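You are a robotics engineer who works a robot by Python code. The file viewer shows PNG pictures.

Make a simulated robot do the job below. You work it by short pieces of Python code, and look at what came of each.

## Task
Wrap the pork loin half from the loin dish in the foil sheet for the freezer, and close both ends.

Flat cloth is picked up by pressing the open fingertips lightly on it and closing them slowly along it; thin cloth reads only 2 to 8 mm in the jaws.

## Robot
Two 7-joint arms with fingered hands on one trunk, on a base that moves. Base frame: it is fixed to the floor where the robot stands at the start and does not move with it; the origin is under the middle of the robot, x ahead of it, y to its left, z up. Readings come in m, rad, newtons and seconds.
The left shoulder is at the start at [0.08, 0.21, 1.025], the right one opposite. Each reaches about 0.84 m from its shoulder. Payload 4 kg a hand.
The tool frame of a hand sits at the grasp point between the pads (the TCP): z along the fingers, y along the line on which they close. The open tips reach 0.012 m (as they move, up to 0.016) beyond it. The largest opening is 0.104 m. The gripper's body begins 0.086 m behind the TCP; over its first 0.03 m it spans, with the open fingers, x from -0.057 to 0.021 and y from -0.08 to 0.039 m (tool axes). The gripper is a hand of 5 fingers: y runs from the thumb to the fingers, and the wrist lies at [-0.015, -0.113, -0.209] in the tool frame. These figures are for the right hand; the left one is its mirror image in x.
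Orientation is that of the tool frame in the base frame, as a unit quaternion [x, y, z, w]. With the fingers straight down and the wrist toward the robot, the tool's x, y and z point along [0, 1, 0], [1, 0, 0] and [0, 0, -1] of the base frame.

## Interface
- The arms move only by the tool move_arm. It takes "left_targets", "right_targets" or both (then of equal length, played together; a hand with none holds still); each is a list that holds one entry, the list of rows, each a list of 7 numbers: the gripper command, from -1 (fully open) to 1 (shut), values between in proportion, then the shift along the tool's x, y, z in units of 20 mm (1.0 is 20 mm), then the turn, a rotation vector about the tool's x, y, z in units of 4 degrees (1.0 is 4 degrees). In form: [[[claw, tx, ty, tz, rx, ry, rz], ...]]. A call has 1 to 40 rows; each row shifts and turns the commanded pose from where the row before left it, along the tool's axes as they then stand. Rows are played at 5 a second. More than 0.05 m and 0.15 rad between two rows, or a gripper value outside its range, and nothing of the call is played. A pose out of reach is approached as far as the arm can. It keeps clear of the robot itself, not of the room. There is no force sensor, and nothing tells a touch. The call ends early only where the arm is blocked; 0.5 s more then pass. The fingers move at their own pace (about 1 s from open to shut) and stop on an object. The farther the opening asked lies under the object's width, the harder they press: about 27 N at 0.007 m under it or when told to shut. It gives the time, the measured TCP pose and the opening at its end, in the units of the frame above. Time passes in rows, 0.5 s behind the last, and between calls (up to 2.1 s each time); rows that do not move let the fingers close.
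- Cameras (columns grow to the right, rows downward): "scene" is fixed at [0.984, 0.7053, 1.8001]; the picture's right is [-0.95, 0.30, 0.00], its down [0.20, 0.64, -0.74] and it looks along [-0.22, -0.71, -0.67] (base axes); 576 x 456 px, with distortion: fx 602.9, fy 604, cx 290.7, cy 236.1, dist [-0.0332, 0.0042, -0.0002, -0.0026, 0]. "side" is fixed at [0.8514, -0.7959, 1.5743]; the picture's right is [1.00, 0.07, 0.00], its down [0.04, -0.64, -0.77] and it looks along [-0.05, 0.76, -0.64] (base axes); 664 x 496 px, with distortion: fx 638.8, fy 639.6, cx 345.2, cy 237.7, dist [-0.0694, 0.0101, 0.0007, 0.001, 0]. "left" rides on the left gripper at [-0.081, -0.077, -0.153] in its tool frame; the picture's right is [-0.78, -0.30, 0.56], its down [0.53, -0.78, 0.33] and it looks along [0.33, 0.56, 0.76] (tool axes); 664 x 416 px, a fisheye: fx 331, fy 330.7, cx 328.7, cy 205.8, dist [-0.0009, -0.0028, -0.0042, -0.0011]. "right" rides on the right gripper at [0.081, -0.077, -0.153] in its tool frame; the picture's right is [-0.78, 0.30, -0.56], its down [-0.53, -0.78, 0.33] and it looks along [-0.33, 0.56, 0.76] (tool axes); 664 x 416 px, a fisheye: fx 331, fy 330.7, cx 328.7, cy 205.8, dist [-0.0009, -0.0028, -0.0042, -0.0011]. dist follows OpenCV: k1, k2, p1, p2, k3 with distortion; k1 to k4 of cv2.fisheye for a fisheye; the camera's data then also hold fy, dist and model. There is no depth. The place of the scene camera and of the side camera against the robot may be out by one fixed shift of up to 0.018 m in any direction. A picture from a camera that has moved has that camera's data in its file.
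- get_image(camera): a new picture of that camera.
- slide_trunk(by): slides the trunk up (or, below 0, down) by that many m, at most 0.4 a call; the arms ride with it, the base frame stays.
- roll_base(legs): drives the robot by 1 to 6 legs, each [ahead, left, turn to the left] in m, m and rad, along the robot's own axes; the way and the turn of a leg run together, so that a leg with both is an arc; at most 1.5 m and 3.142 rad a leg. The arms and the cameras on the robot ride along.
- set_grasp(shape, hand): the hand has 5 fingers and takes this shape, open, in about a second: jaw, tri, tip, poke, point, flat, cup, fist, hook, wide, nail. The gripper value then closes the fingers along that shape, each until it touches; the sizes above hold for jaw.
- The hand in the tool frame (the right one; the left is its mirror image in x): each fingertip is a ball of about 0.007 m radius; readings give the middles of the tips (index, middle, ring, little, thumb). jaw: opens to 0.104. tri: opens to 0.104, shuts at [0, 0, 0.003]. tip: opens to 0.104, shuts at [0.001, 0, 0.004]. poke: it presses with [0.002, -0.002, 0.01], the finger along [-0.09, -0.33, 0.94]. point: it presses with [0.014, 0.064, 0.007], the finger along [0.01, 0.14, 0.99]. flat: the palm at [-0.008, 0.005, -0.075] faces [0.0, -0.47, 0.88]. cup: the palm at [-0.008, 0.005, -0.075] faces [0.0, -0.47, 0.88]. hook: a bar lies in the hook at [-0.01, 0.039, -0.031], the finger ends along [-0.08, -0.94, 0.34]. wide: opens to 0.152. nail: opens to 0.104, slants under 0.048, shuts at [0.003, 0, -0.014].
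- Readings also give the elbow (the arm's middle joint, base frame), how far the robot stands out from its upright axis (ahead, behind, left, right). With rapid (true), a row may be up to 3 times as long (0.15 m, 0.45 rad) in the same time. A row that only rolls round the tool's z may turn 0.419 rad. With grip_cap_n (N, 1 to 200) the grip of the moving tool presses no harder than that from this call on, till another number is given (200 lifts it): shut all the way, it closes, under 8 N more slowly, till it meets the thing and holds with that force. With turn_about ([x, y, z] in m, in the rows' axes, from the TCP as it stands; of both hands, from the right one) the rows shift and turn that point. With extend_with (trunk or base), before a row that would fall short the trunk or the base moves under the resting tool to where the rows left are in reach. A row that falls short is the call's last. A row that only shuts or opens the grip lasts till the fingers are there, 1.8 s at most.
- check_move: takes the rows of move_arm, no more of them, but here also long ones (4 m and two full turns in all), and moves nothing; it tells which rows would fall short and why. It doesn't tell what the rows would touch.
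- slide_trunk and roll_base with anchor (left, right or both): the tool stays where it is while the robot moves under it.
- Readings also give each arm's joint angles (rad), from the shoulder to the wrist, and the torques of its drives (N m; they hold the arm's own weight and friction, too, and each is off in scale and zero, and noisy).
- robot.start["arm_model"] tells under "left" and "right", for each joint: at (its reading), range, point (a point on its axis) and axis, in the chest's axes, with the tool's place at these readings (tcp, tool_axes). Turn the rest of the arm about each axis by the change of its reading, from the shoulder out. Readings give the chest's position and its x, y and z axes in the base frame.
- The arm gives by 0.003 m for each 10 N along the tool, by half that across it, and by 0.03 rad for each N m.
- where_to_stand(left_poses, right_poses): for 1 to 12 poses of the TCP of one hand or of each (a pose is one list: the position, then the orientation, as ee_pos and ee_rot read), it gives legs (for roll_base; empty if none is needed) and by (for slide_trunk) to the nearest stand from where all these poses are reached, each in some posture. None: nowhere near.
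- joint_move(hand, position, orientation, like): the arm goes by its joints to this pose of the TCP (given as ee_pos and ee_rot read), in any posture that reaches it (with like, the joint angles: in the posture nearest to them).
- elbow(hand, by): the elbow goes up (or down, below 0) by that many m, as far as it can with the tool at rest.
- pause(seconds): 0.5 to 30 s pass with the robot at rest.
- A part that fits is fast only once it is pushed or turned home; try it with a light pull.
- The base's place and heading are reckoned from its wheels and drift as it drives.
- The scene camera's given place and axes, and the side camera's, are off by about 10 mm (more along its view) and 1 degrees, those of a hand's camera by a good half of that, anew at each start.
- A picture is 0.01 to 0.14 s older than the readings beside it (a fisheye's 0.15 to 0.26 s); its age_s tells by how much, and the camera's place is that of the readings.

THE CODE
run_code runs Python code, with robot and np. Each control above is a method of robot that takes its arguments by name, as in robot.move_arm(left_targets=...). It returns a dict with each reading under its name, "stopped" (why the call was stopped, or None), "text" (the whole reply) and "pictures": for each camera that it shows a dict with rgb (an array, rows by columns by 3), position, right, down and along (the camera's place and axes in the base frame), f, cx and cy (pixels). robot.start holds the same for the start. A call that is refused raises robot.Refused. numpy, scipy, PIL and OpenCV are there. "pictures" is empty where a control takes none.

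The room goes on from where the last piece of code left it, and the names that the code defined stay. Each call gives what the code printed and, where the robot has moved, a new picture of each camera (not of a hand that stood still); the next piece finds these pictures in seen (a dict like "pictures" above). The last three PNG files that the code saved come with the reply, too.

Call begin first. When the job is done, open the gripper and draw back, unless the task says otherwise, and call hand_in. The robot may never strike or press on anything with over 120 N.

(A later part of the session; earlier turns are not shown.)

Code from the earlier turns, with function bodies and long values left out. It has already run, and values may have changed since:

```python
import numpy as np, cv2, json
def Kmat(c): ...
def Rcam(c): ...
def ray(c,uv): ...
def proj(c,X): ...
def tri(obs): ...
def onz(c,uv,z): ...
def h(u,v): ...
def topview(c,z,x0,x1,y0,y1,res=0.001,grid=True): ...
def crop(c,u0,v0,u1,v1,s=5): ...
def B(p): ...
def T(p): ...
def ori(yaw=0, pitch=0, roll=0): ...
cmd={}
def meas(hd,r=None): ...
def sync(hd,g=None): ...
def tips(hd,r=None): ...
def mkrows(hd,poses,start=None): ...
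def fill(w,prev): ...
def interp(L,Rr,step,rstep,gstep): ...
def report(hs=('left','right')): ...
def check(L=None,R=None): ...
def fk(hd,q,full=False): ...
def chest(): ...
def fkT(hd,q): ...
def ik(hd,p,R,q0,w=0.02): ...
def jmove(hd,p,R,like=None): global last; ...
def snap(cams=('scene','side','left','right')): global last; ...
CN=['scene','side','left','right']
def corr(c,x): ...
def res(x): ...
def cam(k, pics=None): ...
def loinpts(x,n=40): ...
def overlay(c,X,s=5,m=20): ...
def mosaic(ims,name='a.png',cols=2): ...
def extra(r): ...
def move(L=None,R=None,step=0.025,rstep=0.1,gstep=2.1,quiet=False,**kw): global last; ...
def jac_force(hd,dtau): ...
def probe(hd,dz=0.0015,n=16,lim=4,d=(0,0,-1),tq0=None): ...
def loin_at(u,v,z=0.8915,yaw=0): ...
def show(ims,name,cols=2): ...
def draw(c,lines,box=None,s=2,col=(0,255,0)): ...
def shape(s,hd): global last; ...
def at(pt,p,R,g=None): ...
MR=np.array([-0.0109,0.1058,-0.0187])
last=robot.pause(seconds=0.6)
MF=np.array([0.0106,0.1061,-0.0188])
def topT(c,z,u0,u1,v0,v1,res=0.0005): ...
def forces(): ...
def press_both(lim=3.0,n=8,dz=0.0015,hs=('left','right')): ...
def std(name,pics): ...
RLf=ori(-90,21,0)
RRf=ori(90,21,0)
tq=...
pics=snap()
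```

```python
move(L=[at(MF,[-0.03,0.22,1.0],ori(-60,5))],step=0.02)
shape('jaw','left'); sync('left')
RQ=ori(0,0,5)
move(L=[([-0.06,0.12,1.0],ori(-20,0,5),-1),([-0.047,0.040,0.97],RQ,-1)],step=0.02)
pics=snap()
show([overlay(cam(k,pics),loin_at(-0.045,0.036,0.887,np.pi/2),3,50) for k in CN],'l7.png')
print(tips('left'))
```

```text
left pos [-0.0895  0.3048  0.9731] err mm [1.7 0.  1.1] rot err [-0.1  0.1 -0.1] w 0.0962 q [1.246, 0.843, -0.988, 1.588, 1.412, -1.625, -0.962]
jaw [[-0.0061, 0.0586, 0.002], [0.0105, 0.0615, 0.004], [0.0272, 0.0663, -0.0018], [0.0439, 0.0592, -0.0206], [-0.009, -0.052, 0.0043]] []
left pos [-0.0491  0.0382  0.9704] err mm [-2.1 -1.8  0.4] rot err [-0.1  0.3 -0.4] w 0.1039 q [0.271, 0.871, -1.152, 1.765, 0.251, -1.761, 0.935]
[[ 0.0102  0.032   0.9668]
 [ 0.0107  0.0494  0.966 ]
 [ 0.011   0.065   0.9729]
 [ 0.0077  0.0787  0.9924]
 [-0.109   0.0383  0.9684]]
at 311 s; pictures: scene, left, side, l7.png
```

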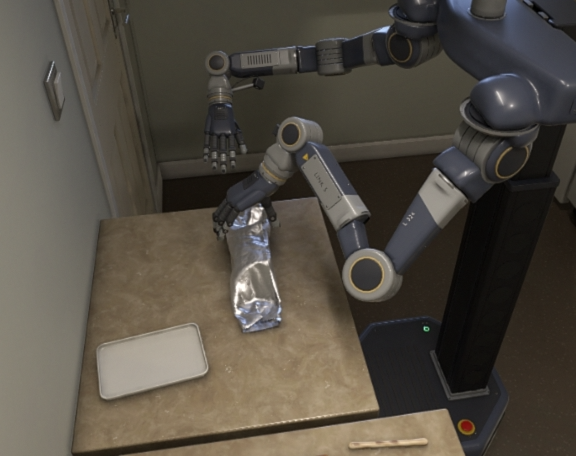

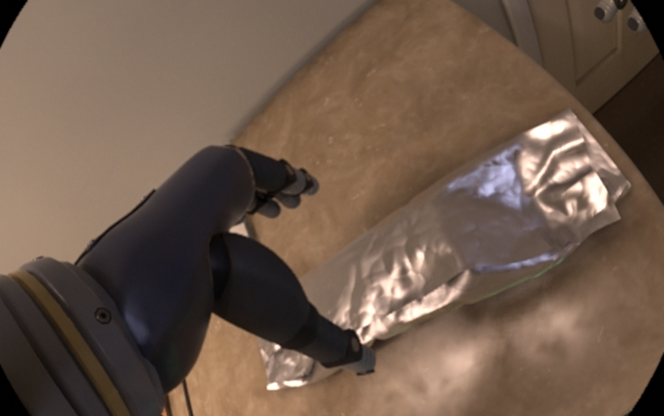

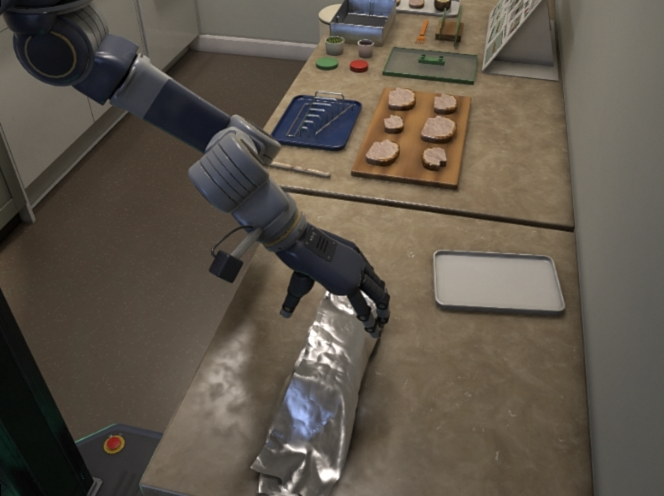

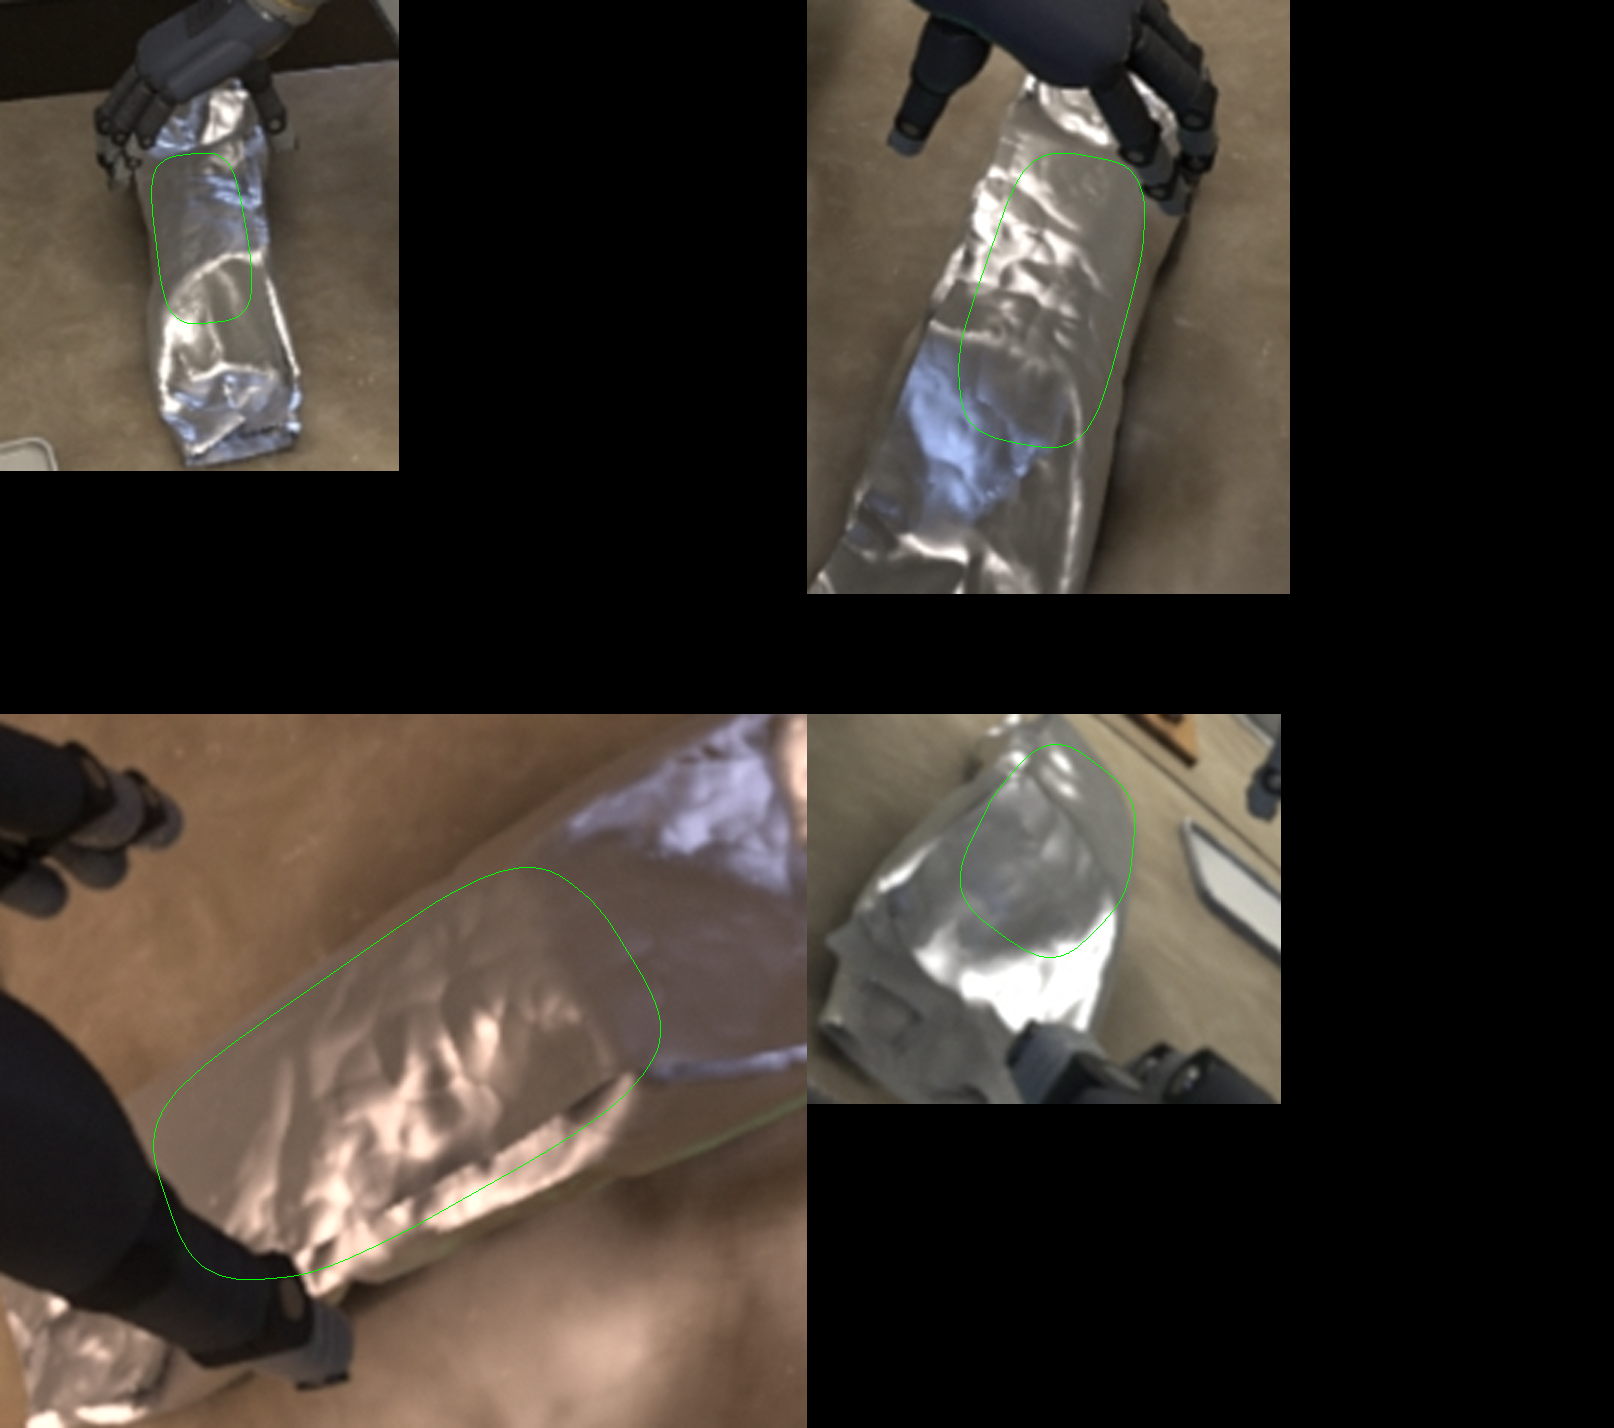

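```python
move(L=[([-0.046,0.034,0.93],RQ,-1),([-0.046,0.034,0.890],RQ,-1)],step=0.008)
move(L=[(None,None,-0.3)],gstep=0.1,grip_cap_n=9,quiet=True)
move(L=[(None,None,0.2),(None,None,0.2),(None,None,0.2)],gstep=0.1,grip_cap_n=12)
move(L=[([-0.046,0.034,0.915],RQ)],step=0.003)
RW=ori(90,10,0)
move(R=[at(MR,[-0.05,-0.21,0.90],RW),at(MR,[-0.05,-0.195,0.872],RW)],step=0.012)
print(tips('right'))
pics=snap()
std('j6.png',pics)
print('ok')
```

```text
left pos [-0.0453  0.0328  0.8899] err mm [ 0.7 -1.2 -0.1] rot err [-0.1  0.3 -0.4] w 0.1039 q [0.326, 0.731, -1.292, 1.651, 0.124, -1.55, 0.981]
left pos [-0.0452  0.0311  0.8896] err mm [ 0.8 -2.9 -0.4] rot err [ 0.2  0.2 -0.4] w 0.0703 q [0.325, 0.73, -1.292, 1.649, 0.124, -1.55, 0.981]
left pos [-0.0461  0.0318  0.914 ] err mm [-0.1 -2.2 -1. ] rot err [ 0.2  0.2 -0.3] w 0.0647 q [0.307, 0.764, -1.25, 1.689, 0.155, -1.613, 0.963]
right pos [-0.062  -0.2961  0.8373] err mm [-1.1 -0.2  2.1] rot err [-0.3 -0.1 -0.3] w 0.0961 q [1.012, 0.984, -1.354, 0.927, 1.791, -1.503, -1.772]
[[-0.0729 -0.206   0.8785]
 [-0.0506 -0.1957  0.8757]
 [-0.0286 -0.2036  0.8775]
 [-0.0075 -0.2302  0.8821]
 [-0.1007 -0.2488  0.8932]]
ok
at 323 s; pictures: scene, right, left, side, j6.png
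```

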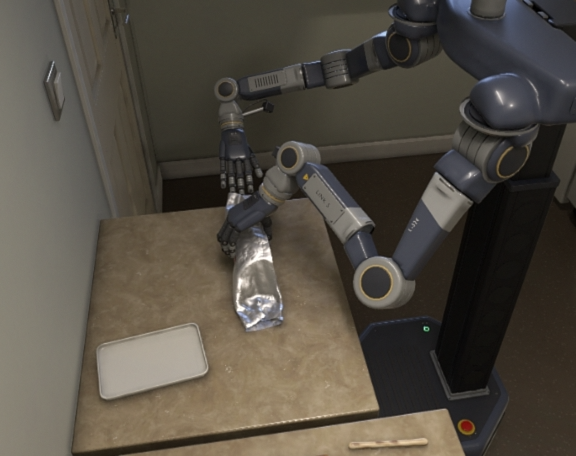

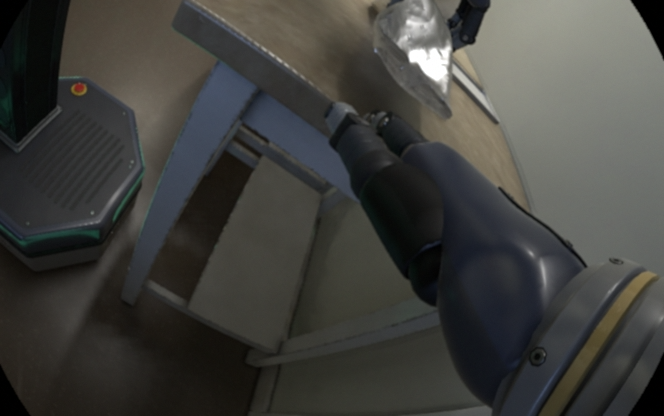

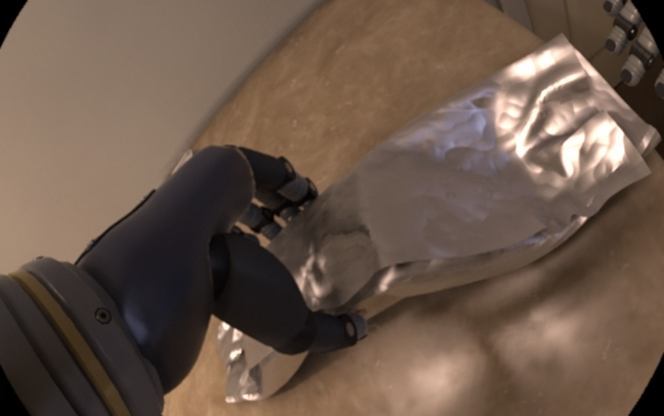

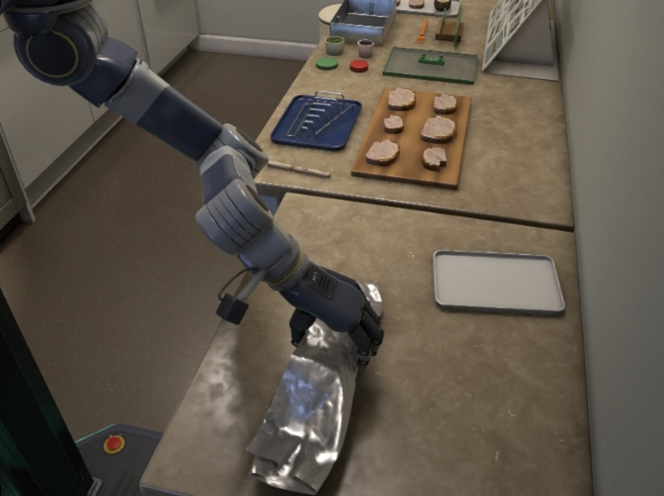

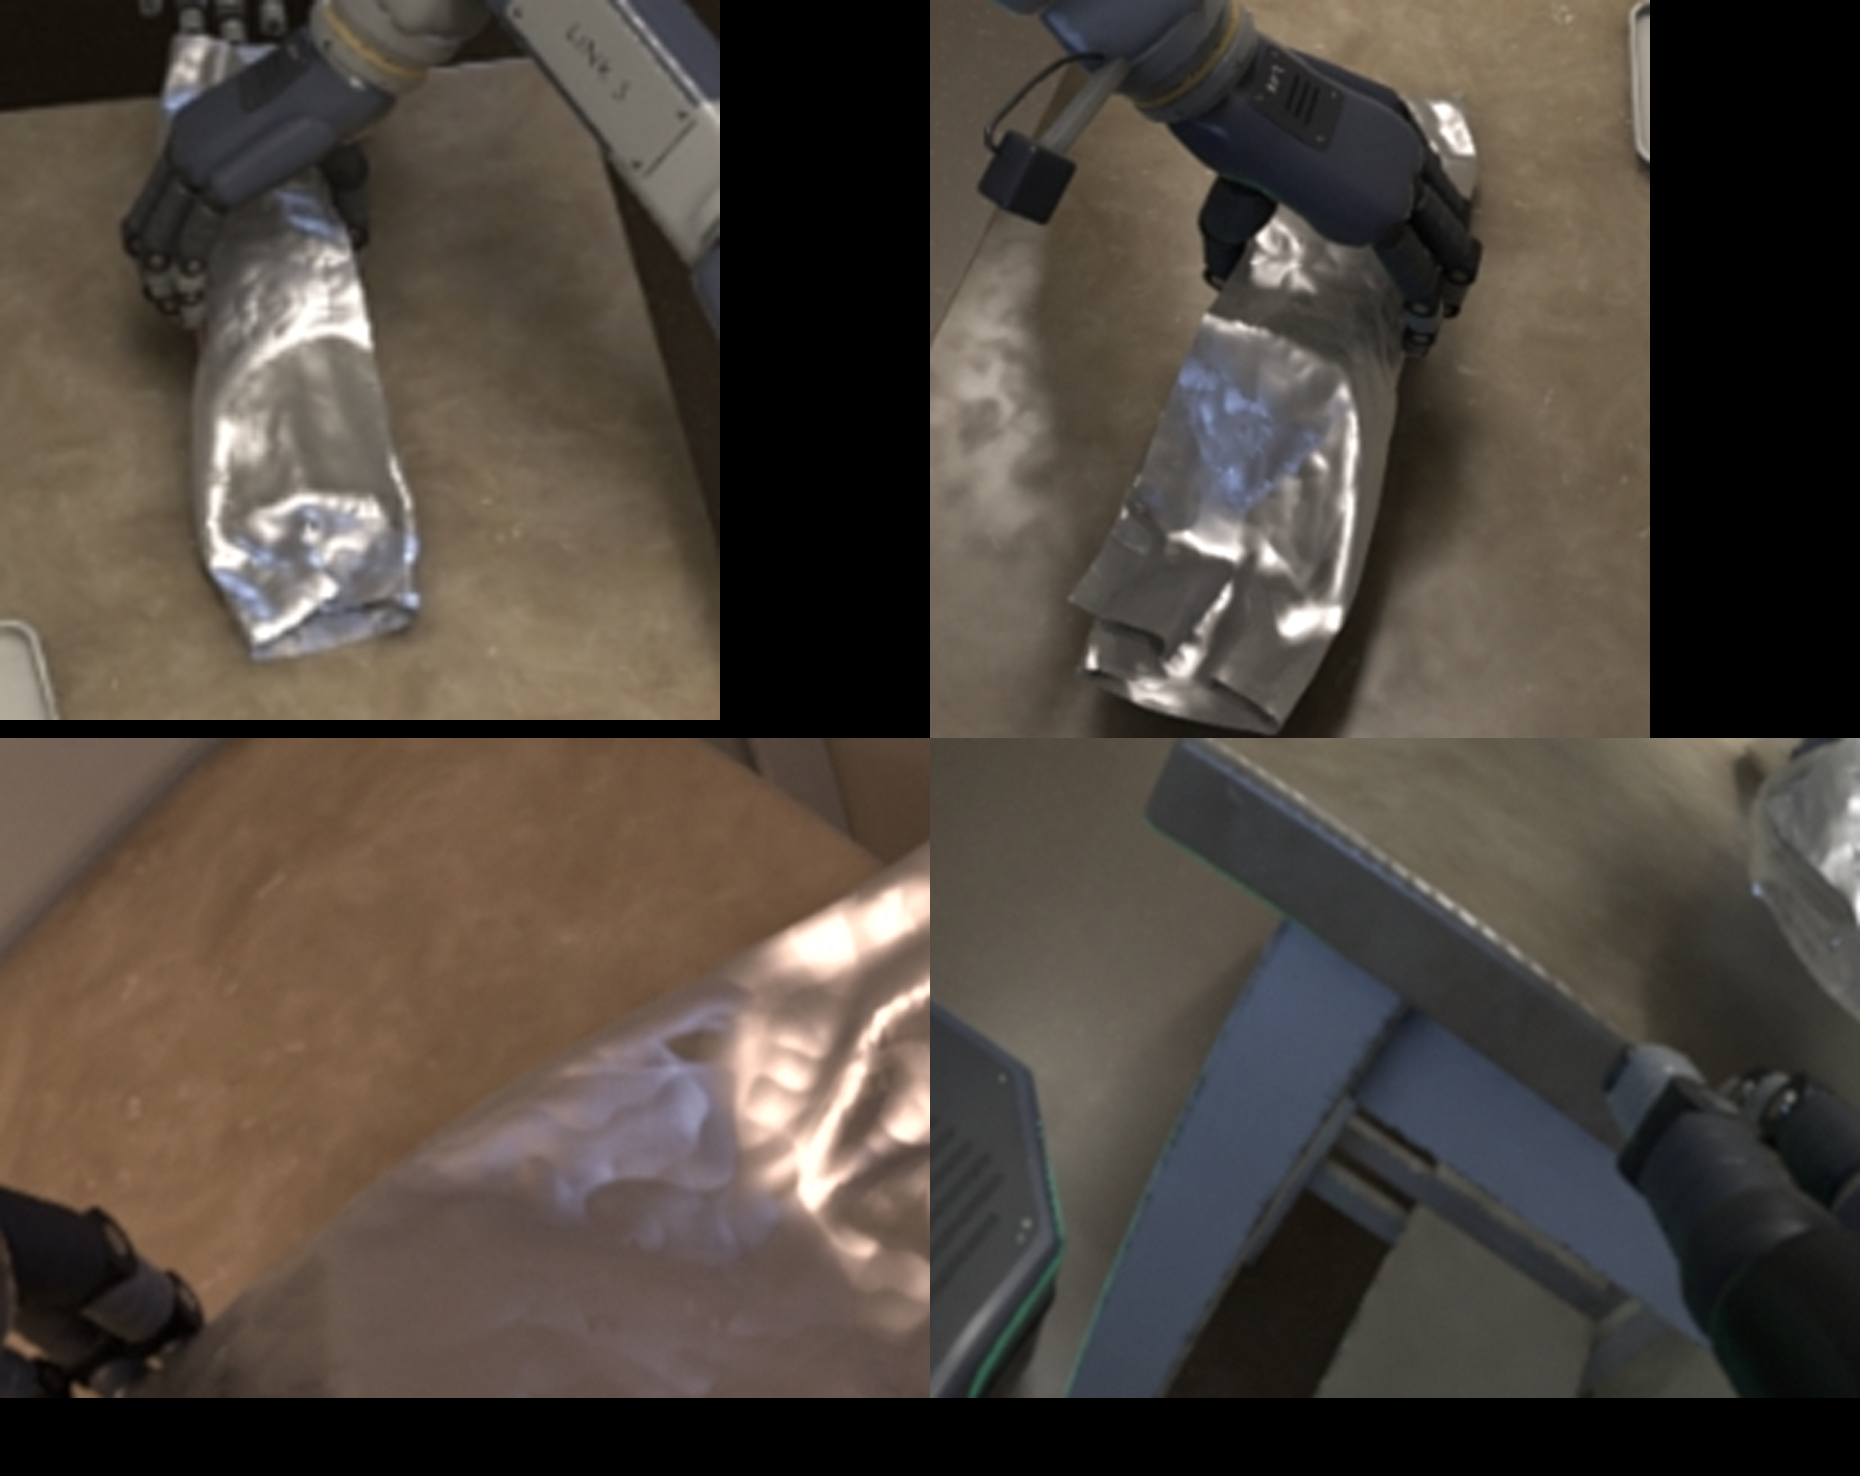

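```python
move(R=[at(MR,[-0.05,-0.115,0.870],RW)],step=0.008)
move(L=[([-0.046,0.034,0.894],RQ)],step=0.003)
print(tips('right')[1],tips('left'))
pics=snap()
def std2(name,pics): show([crop(pics['scene'],190,175,350,335,4.5),crop(pics['side'],200,250,440,496,3),crop(pics['left'],280,0,664,350,2.2),crop(pics['right'],230,0,530,220,3)],name)
std2('j7.png',pics)
print('ok')
```

```text
right pos [-0.0621 -0.215   0.8365] err mm [-1.2  0.9  3.3] rot err [-0.3  0.1 -0.3] w 0.0961 q [0.97, 0.929, -1.412, 1.108, 1.756, -1.361, -1.588]
left pos [-0.0479  0.0315  0.8964] err mm [-1.9 -2.5  2.4] rot err [ 0.3  0.3 -0.3] w 0.0645 q [0.319, 0.74, -1.283, 1.66, 0.134, -1.569, 0.977]
[-0.0509 -0.115   0.8751] [[-0.0077  0.026   0.8918]
 [-0.0076  0.0428  0.8931]
 [-0.0115  0.0587  0.8974]
 [-0.0121  0.0718  0.9124]
 [-0.0891  0.0313  0.8932]]
ok
at 327 s; pictures: scene, right, left, side, j7.png
```

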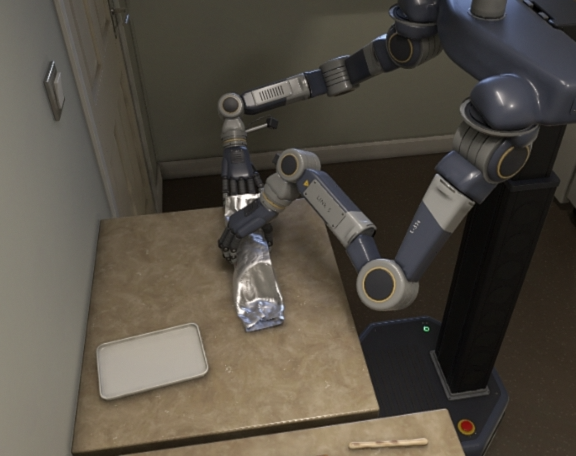

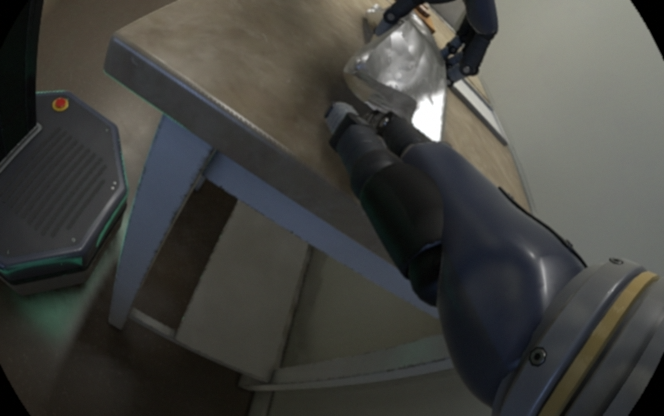

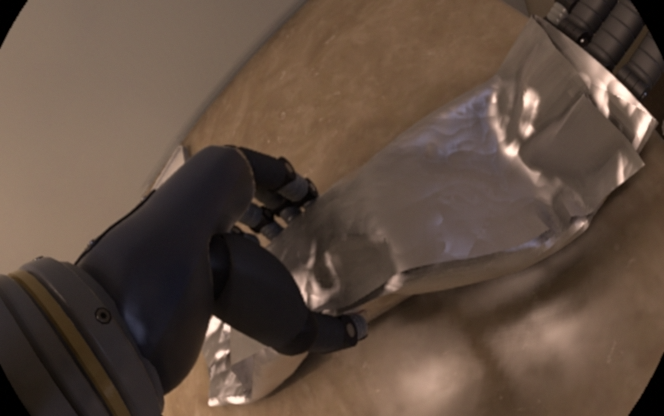

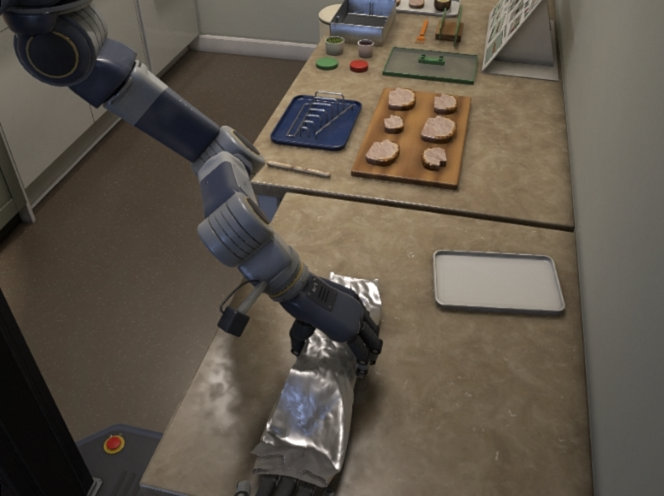

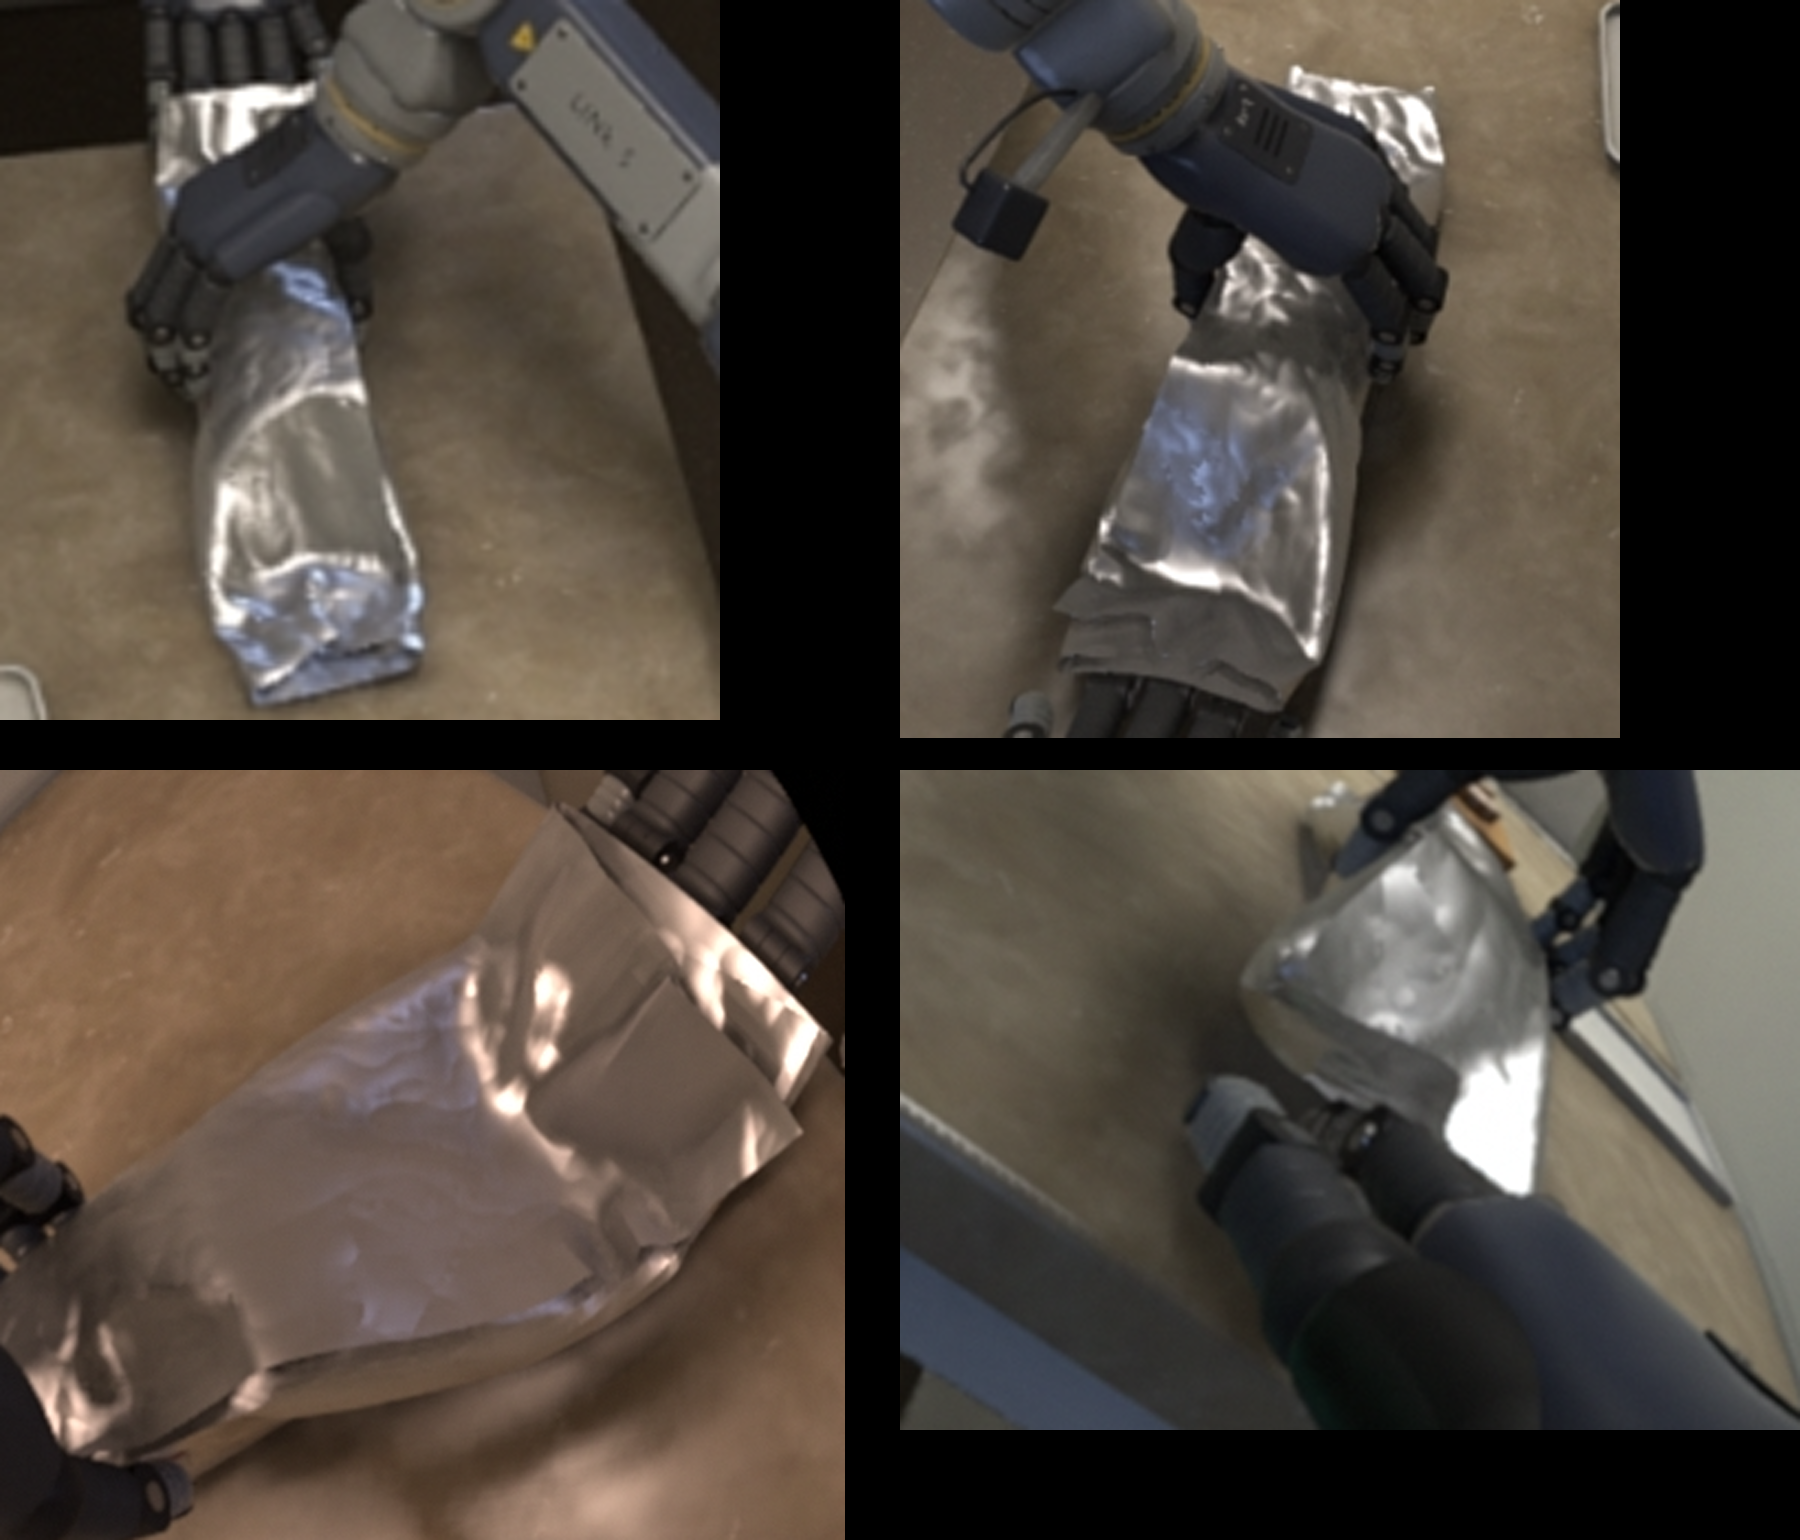

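```python
tq={h_:np.array(last[h_+'_joint torques']) for h_ in ('left','right')}
move(R=[at(MR,[-0.05,-0.10,0.877],RW),at(MR,[-0.05,-0.085,0.888],RW)],step=0.004)
forces()
p1=snap(('left','side'))
move(R=[at(MR,[-0.05,-0.068,0.90],RW)],step=0.004)
forces()
pics=snap(('left','side'))
show([crop(p1['left'],280,0,664,350,2.2),crop(p1['side'],200,300,440,496,3.5),crop(pics['left'],280,0,664,350,2.2),crop(pics['side'],200,300,440,496,3.5)],'j8.png')
print('ok')
```

```text
right pos [-0.0625 -0.1859  0.8536] err mm [-1.6  0.   2.4] rot err [-0.3 -0.1 -0.3] w 0.0961 q [0.949, 0.935, -1.421, 1.194, 1.745, -1.325, -1.487]
left mid tip [-0.0074  0.0431  0.8926] minz 0.8914 F [ 0.6 -0.4 -0.6]
right mid tip [-0.0506 -0.0853  0.8909] minz 0.8909 F [ 0.4 -0.1 -0.2]
right pos [-0.0613 -0.1694  0.864 ] err mm [-0.4 -0.4  0.8] rot err [-0.3  0.1 -0.3] w 0.0961 q [0.925, 0.941, -1.41, 1.234, 1.735, -1.312, -1.428]
left mid tip [-0.0073  0.0432  0.8927] minz 0.8915 F [ 1.4 -0.2 -0.3]
right mid tip [-0.0493 -0.0687  0.9012] minz 0.9012 F [ 0.2  0.  -0.6]
ok
at 332 s; pictures: scene, right, side, j8.png
```

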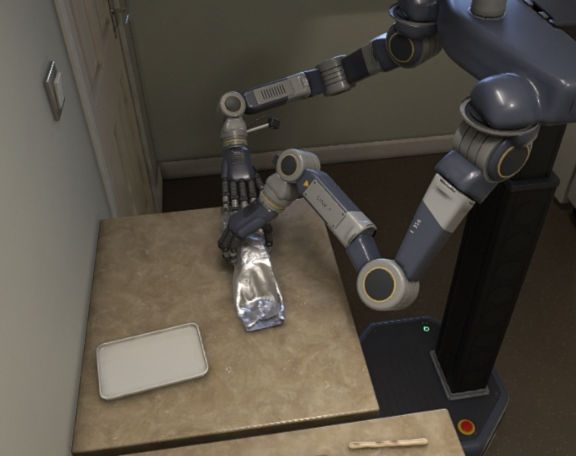

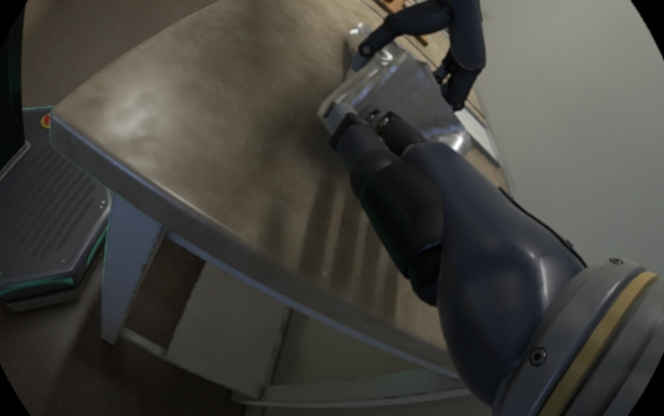

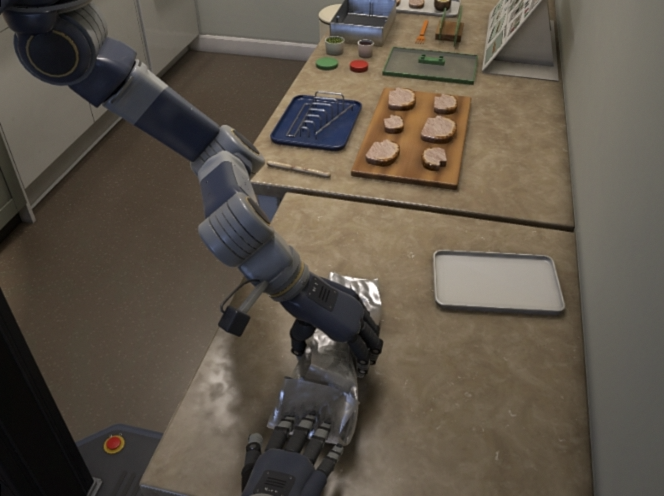

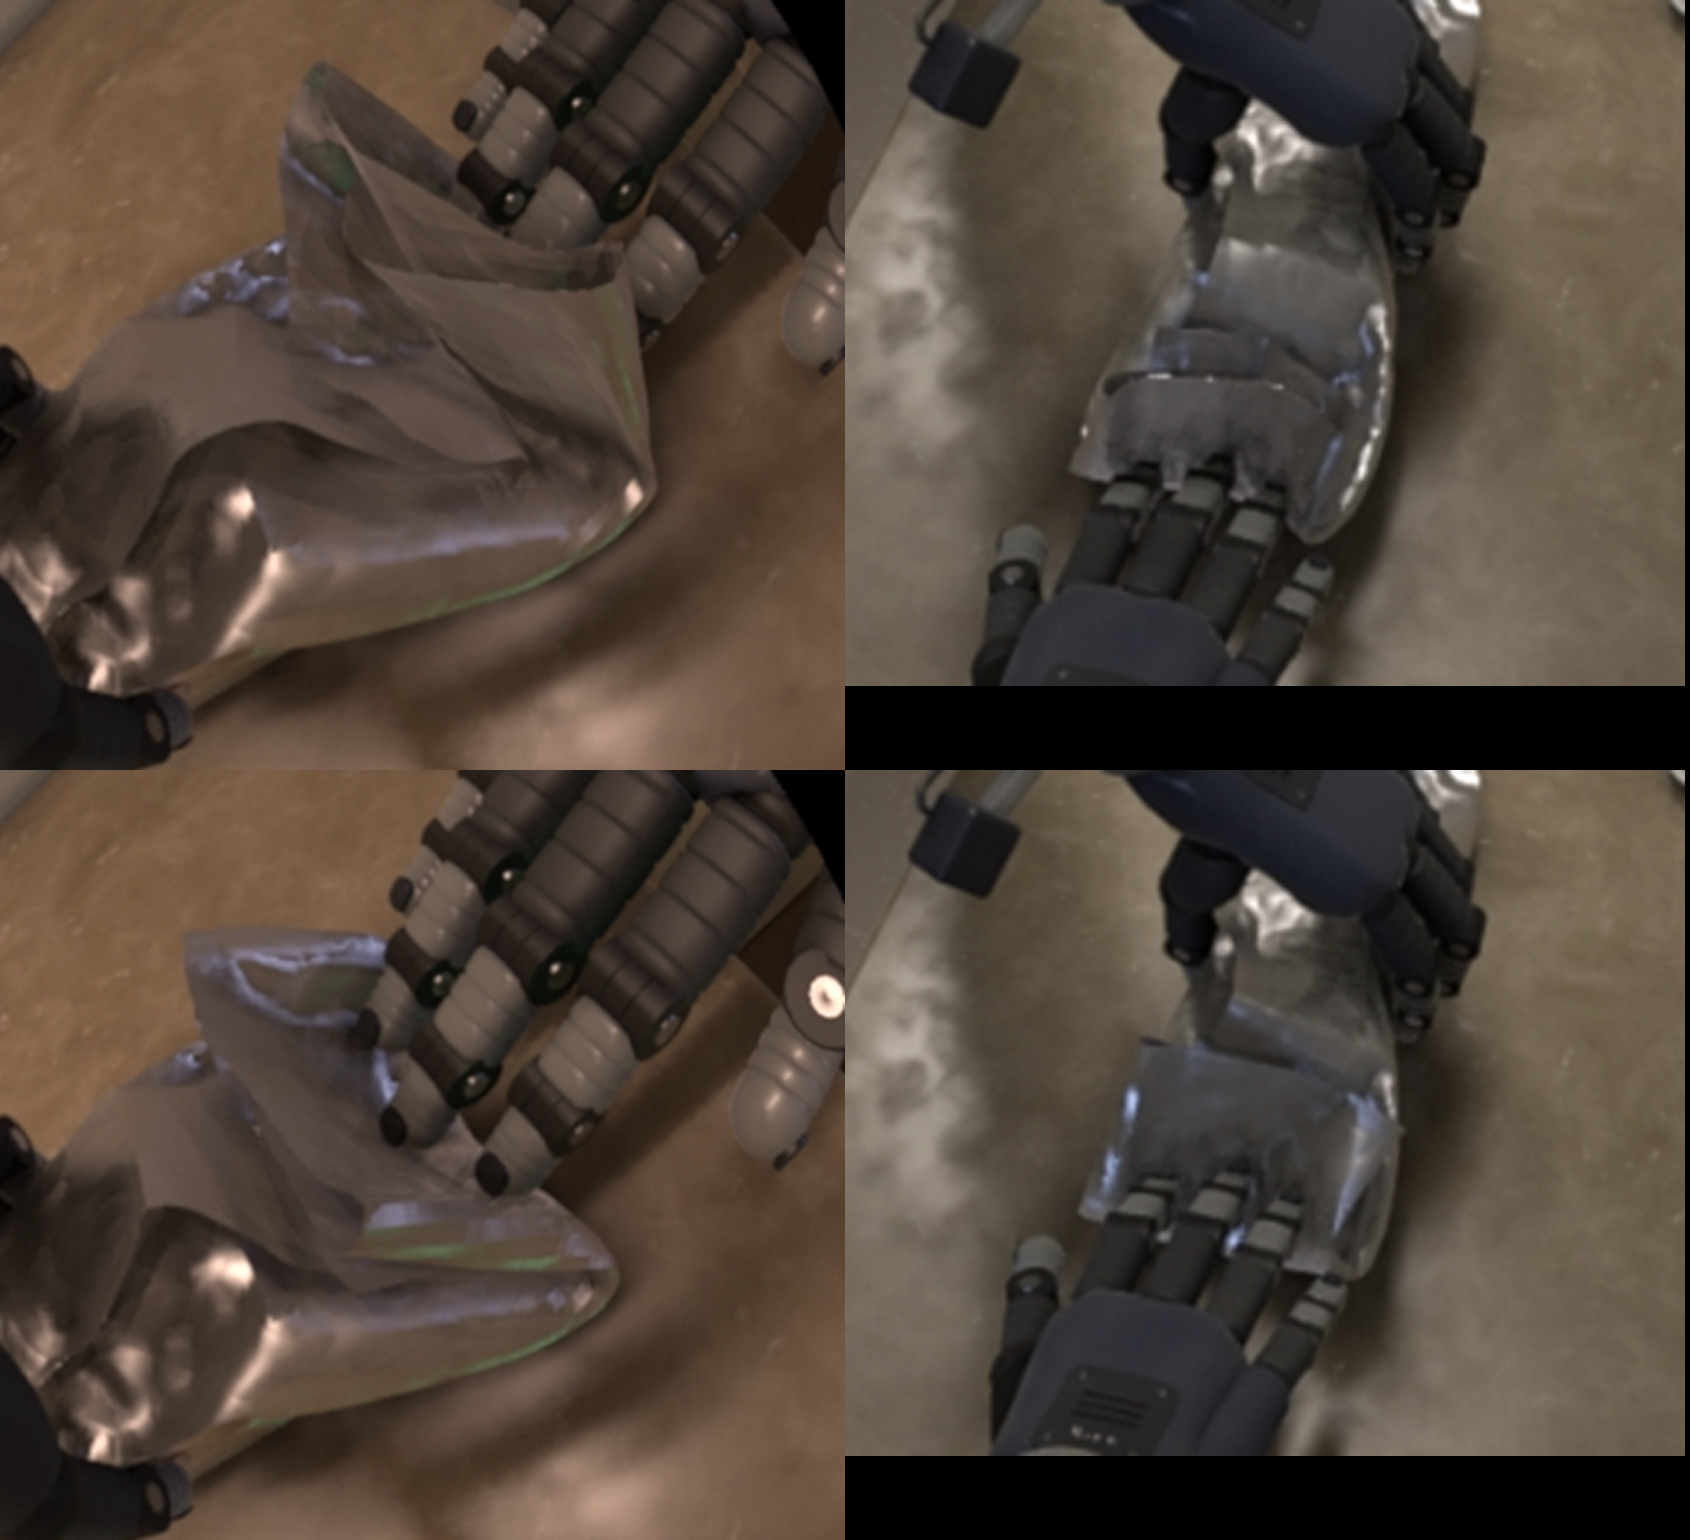

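```python
move(R=[at(MR,[-0.05,-0.052,0.908],RW),at(MR,[-0.05,-0.040,0.921],RW)],step=0.004)
forces()
p1=snap(('left','side'))
move(R=[at(MR,[-0.05,-0.027,0.928],RW),at(MR,[-0.05,-0.015,0.928],RW)],step=0.004)
forces()
pics=snap(('left','side'))
show([crop(p1['left'],280,0,664,350,2.2),crop(p1['side'],200,300,440,496,3.5),crop(pics['left'],280,0,664,350,2.2),crop(pics['side'],200,300,440,496,3.5)],'j9.png')
print('ok')
```

```text
right pos [-0.0608 -0.1401  0.8862] err mm [0.1 0.9 2. ] rot err [-0.3 -0.1 -0.3] w 0.0961 q [0.89, 0.97, -1.412, 1.309, 1.735, -1.279, -1.318]
left mid tip [-0.0067  0.0431  0.8904] minz 0.8892 F [ 1.3 -0.3 -0. ]
right mid tip [-0.0489 -0.0395  0.9235] minz 0.9235 F [-0.6  0.1 -0.4]
right pos [-0.0627 -0.1166  0.8941] err mm [-1.8 -0.6  2.9] rot err [-0.1  0.1 -0.3] w 0.0961 q [0.845, 0.97, -1.403, 1.34, 1.714, -1.251, -1.25]
left mid tip [-0.0067  0.0432  0.8903] minz 0.8891 F [ 1.7 -0.  -0.6]
right mid tip [-0.0512 -0.0157  0.9319] minz 0.9319 F [-0.4 -1.2  0.2]
ok
at 336 s; pictures: scene, right, side, j9.png
```

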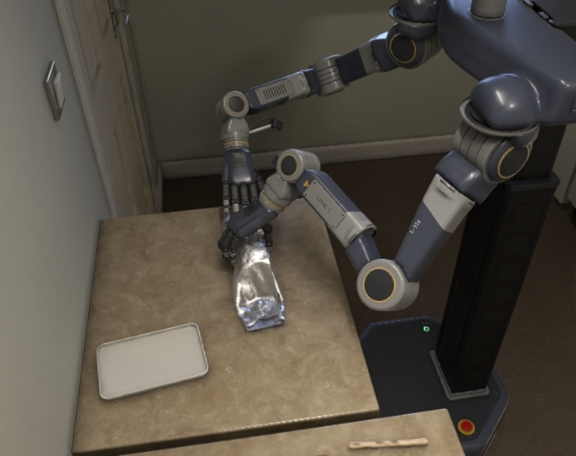

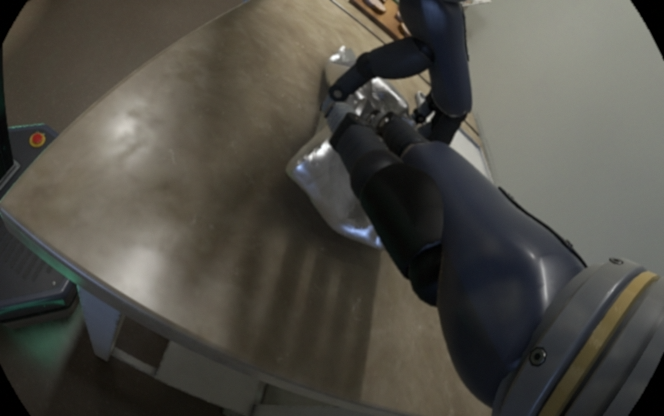

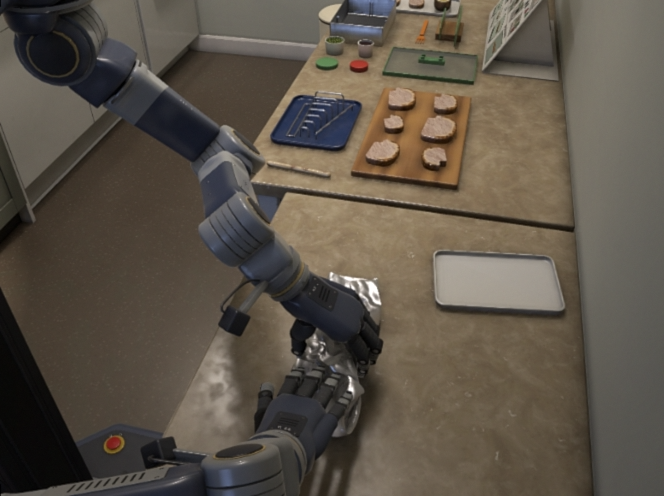

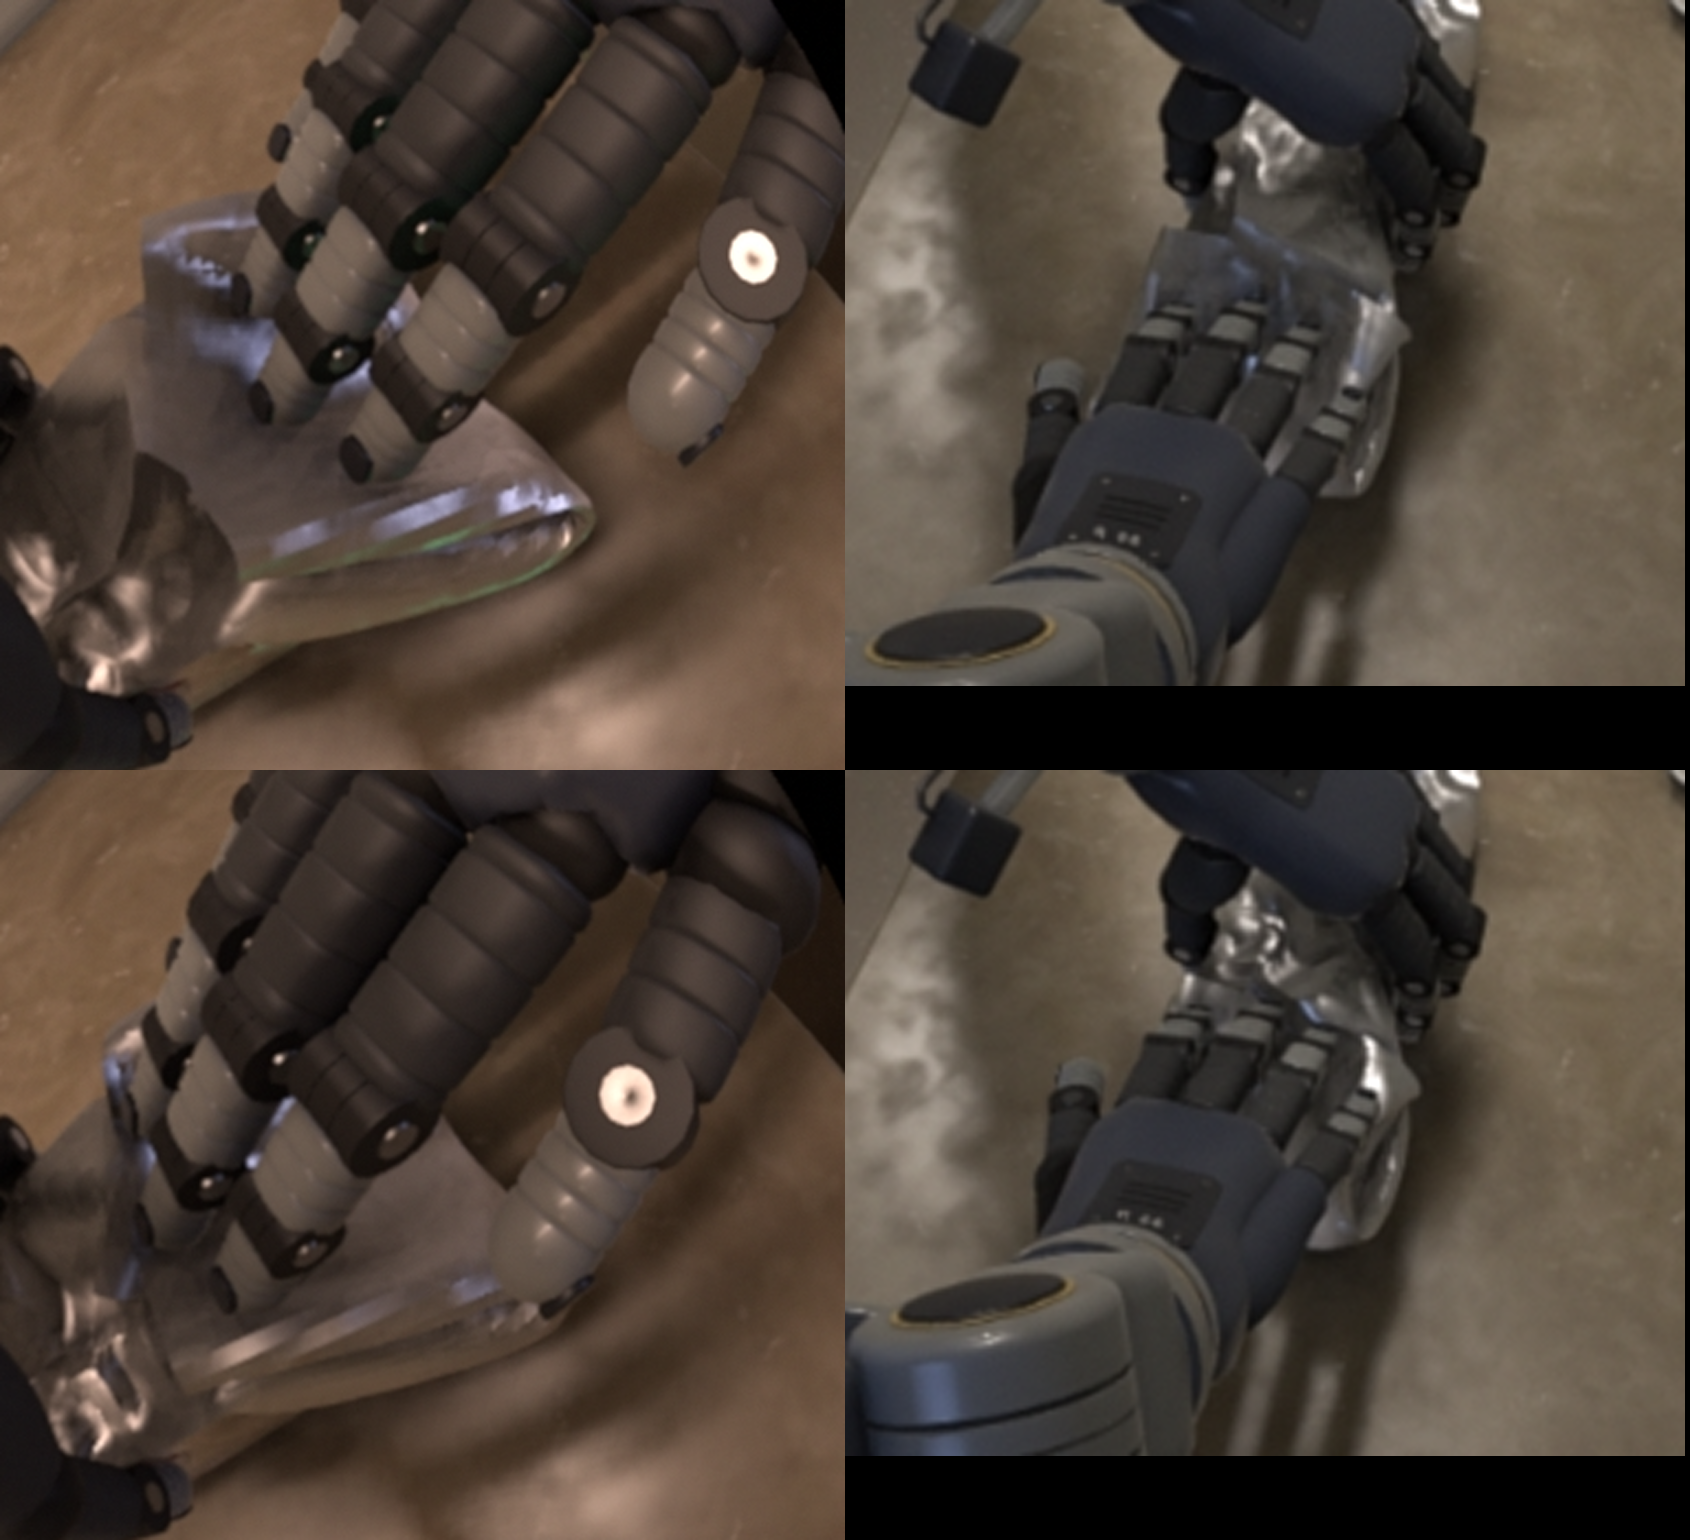

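```python
move(R=[at(MR,[-0.05,-0.022,0.955],RW),at(MR,[-0.04,-0.12,0.97],RW),at(MR,[-0.01,-0.16,0.95],ori(85,10))],step=0.012)
pics=snap()
show([crop(pics['left'],280,40,664,350,2.2),crop(pics['side'],230,300,440,470,4),crop(pics['right'],200,0,480,220,3),crop(pics['scene'],190,175,350,335,4.2)],'k1.png')
print('ok')
```

```text
right pos [-0.0302 -0.2588  0.9143] err mm [-0.6  0.8  1.1] rot err [-0.3  0.1  0.1] w 0.0961 q [0.974, 1.079, -1.297, 1.087, 1.826, -1.466, -1.489]
ok
at 340 s; pictures: scene, right, side, k1.png
```

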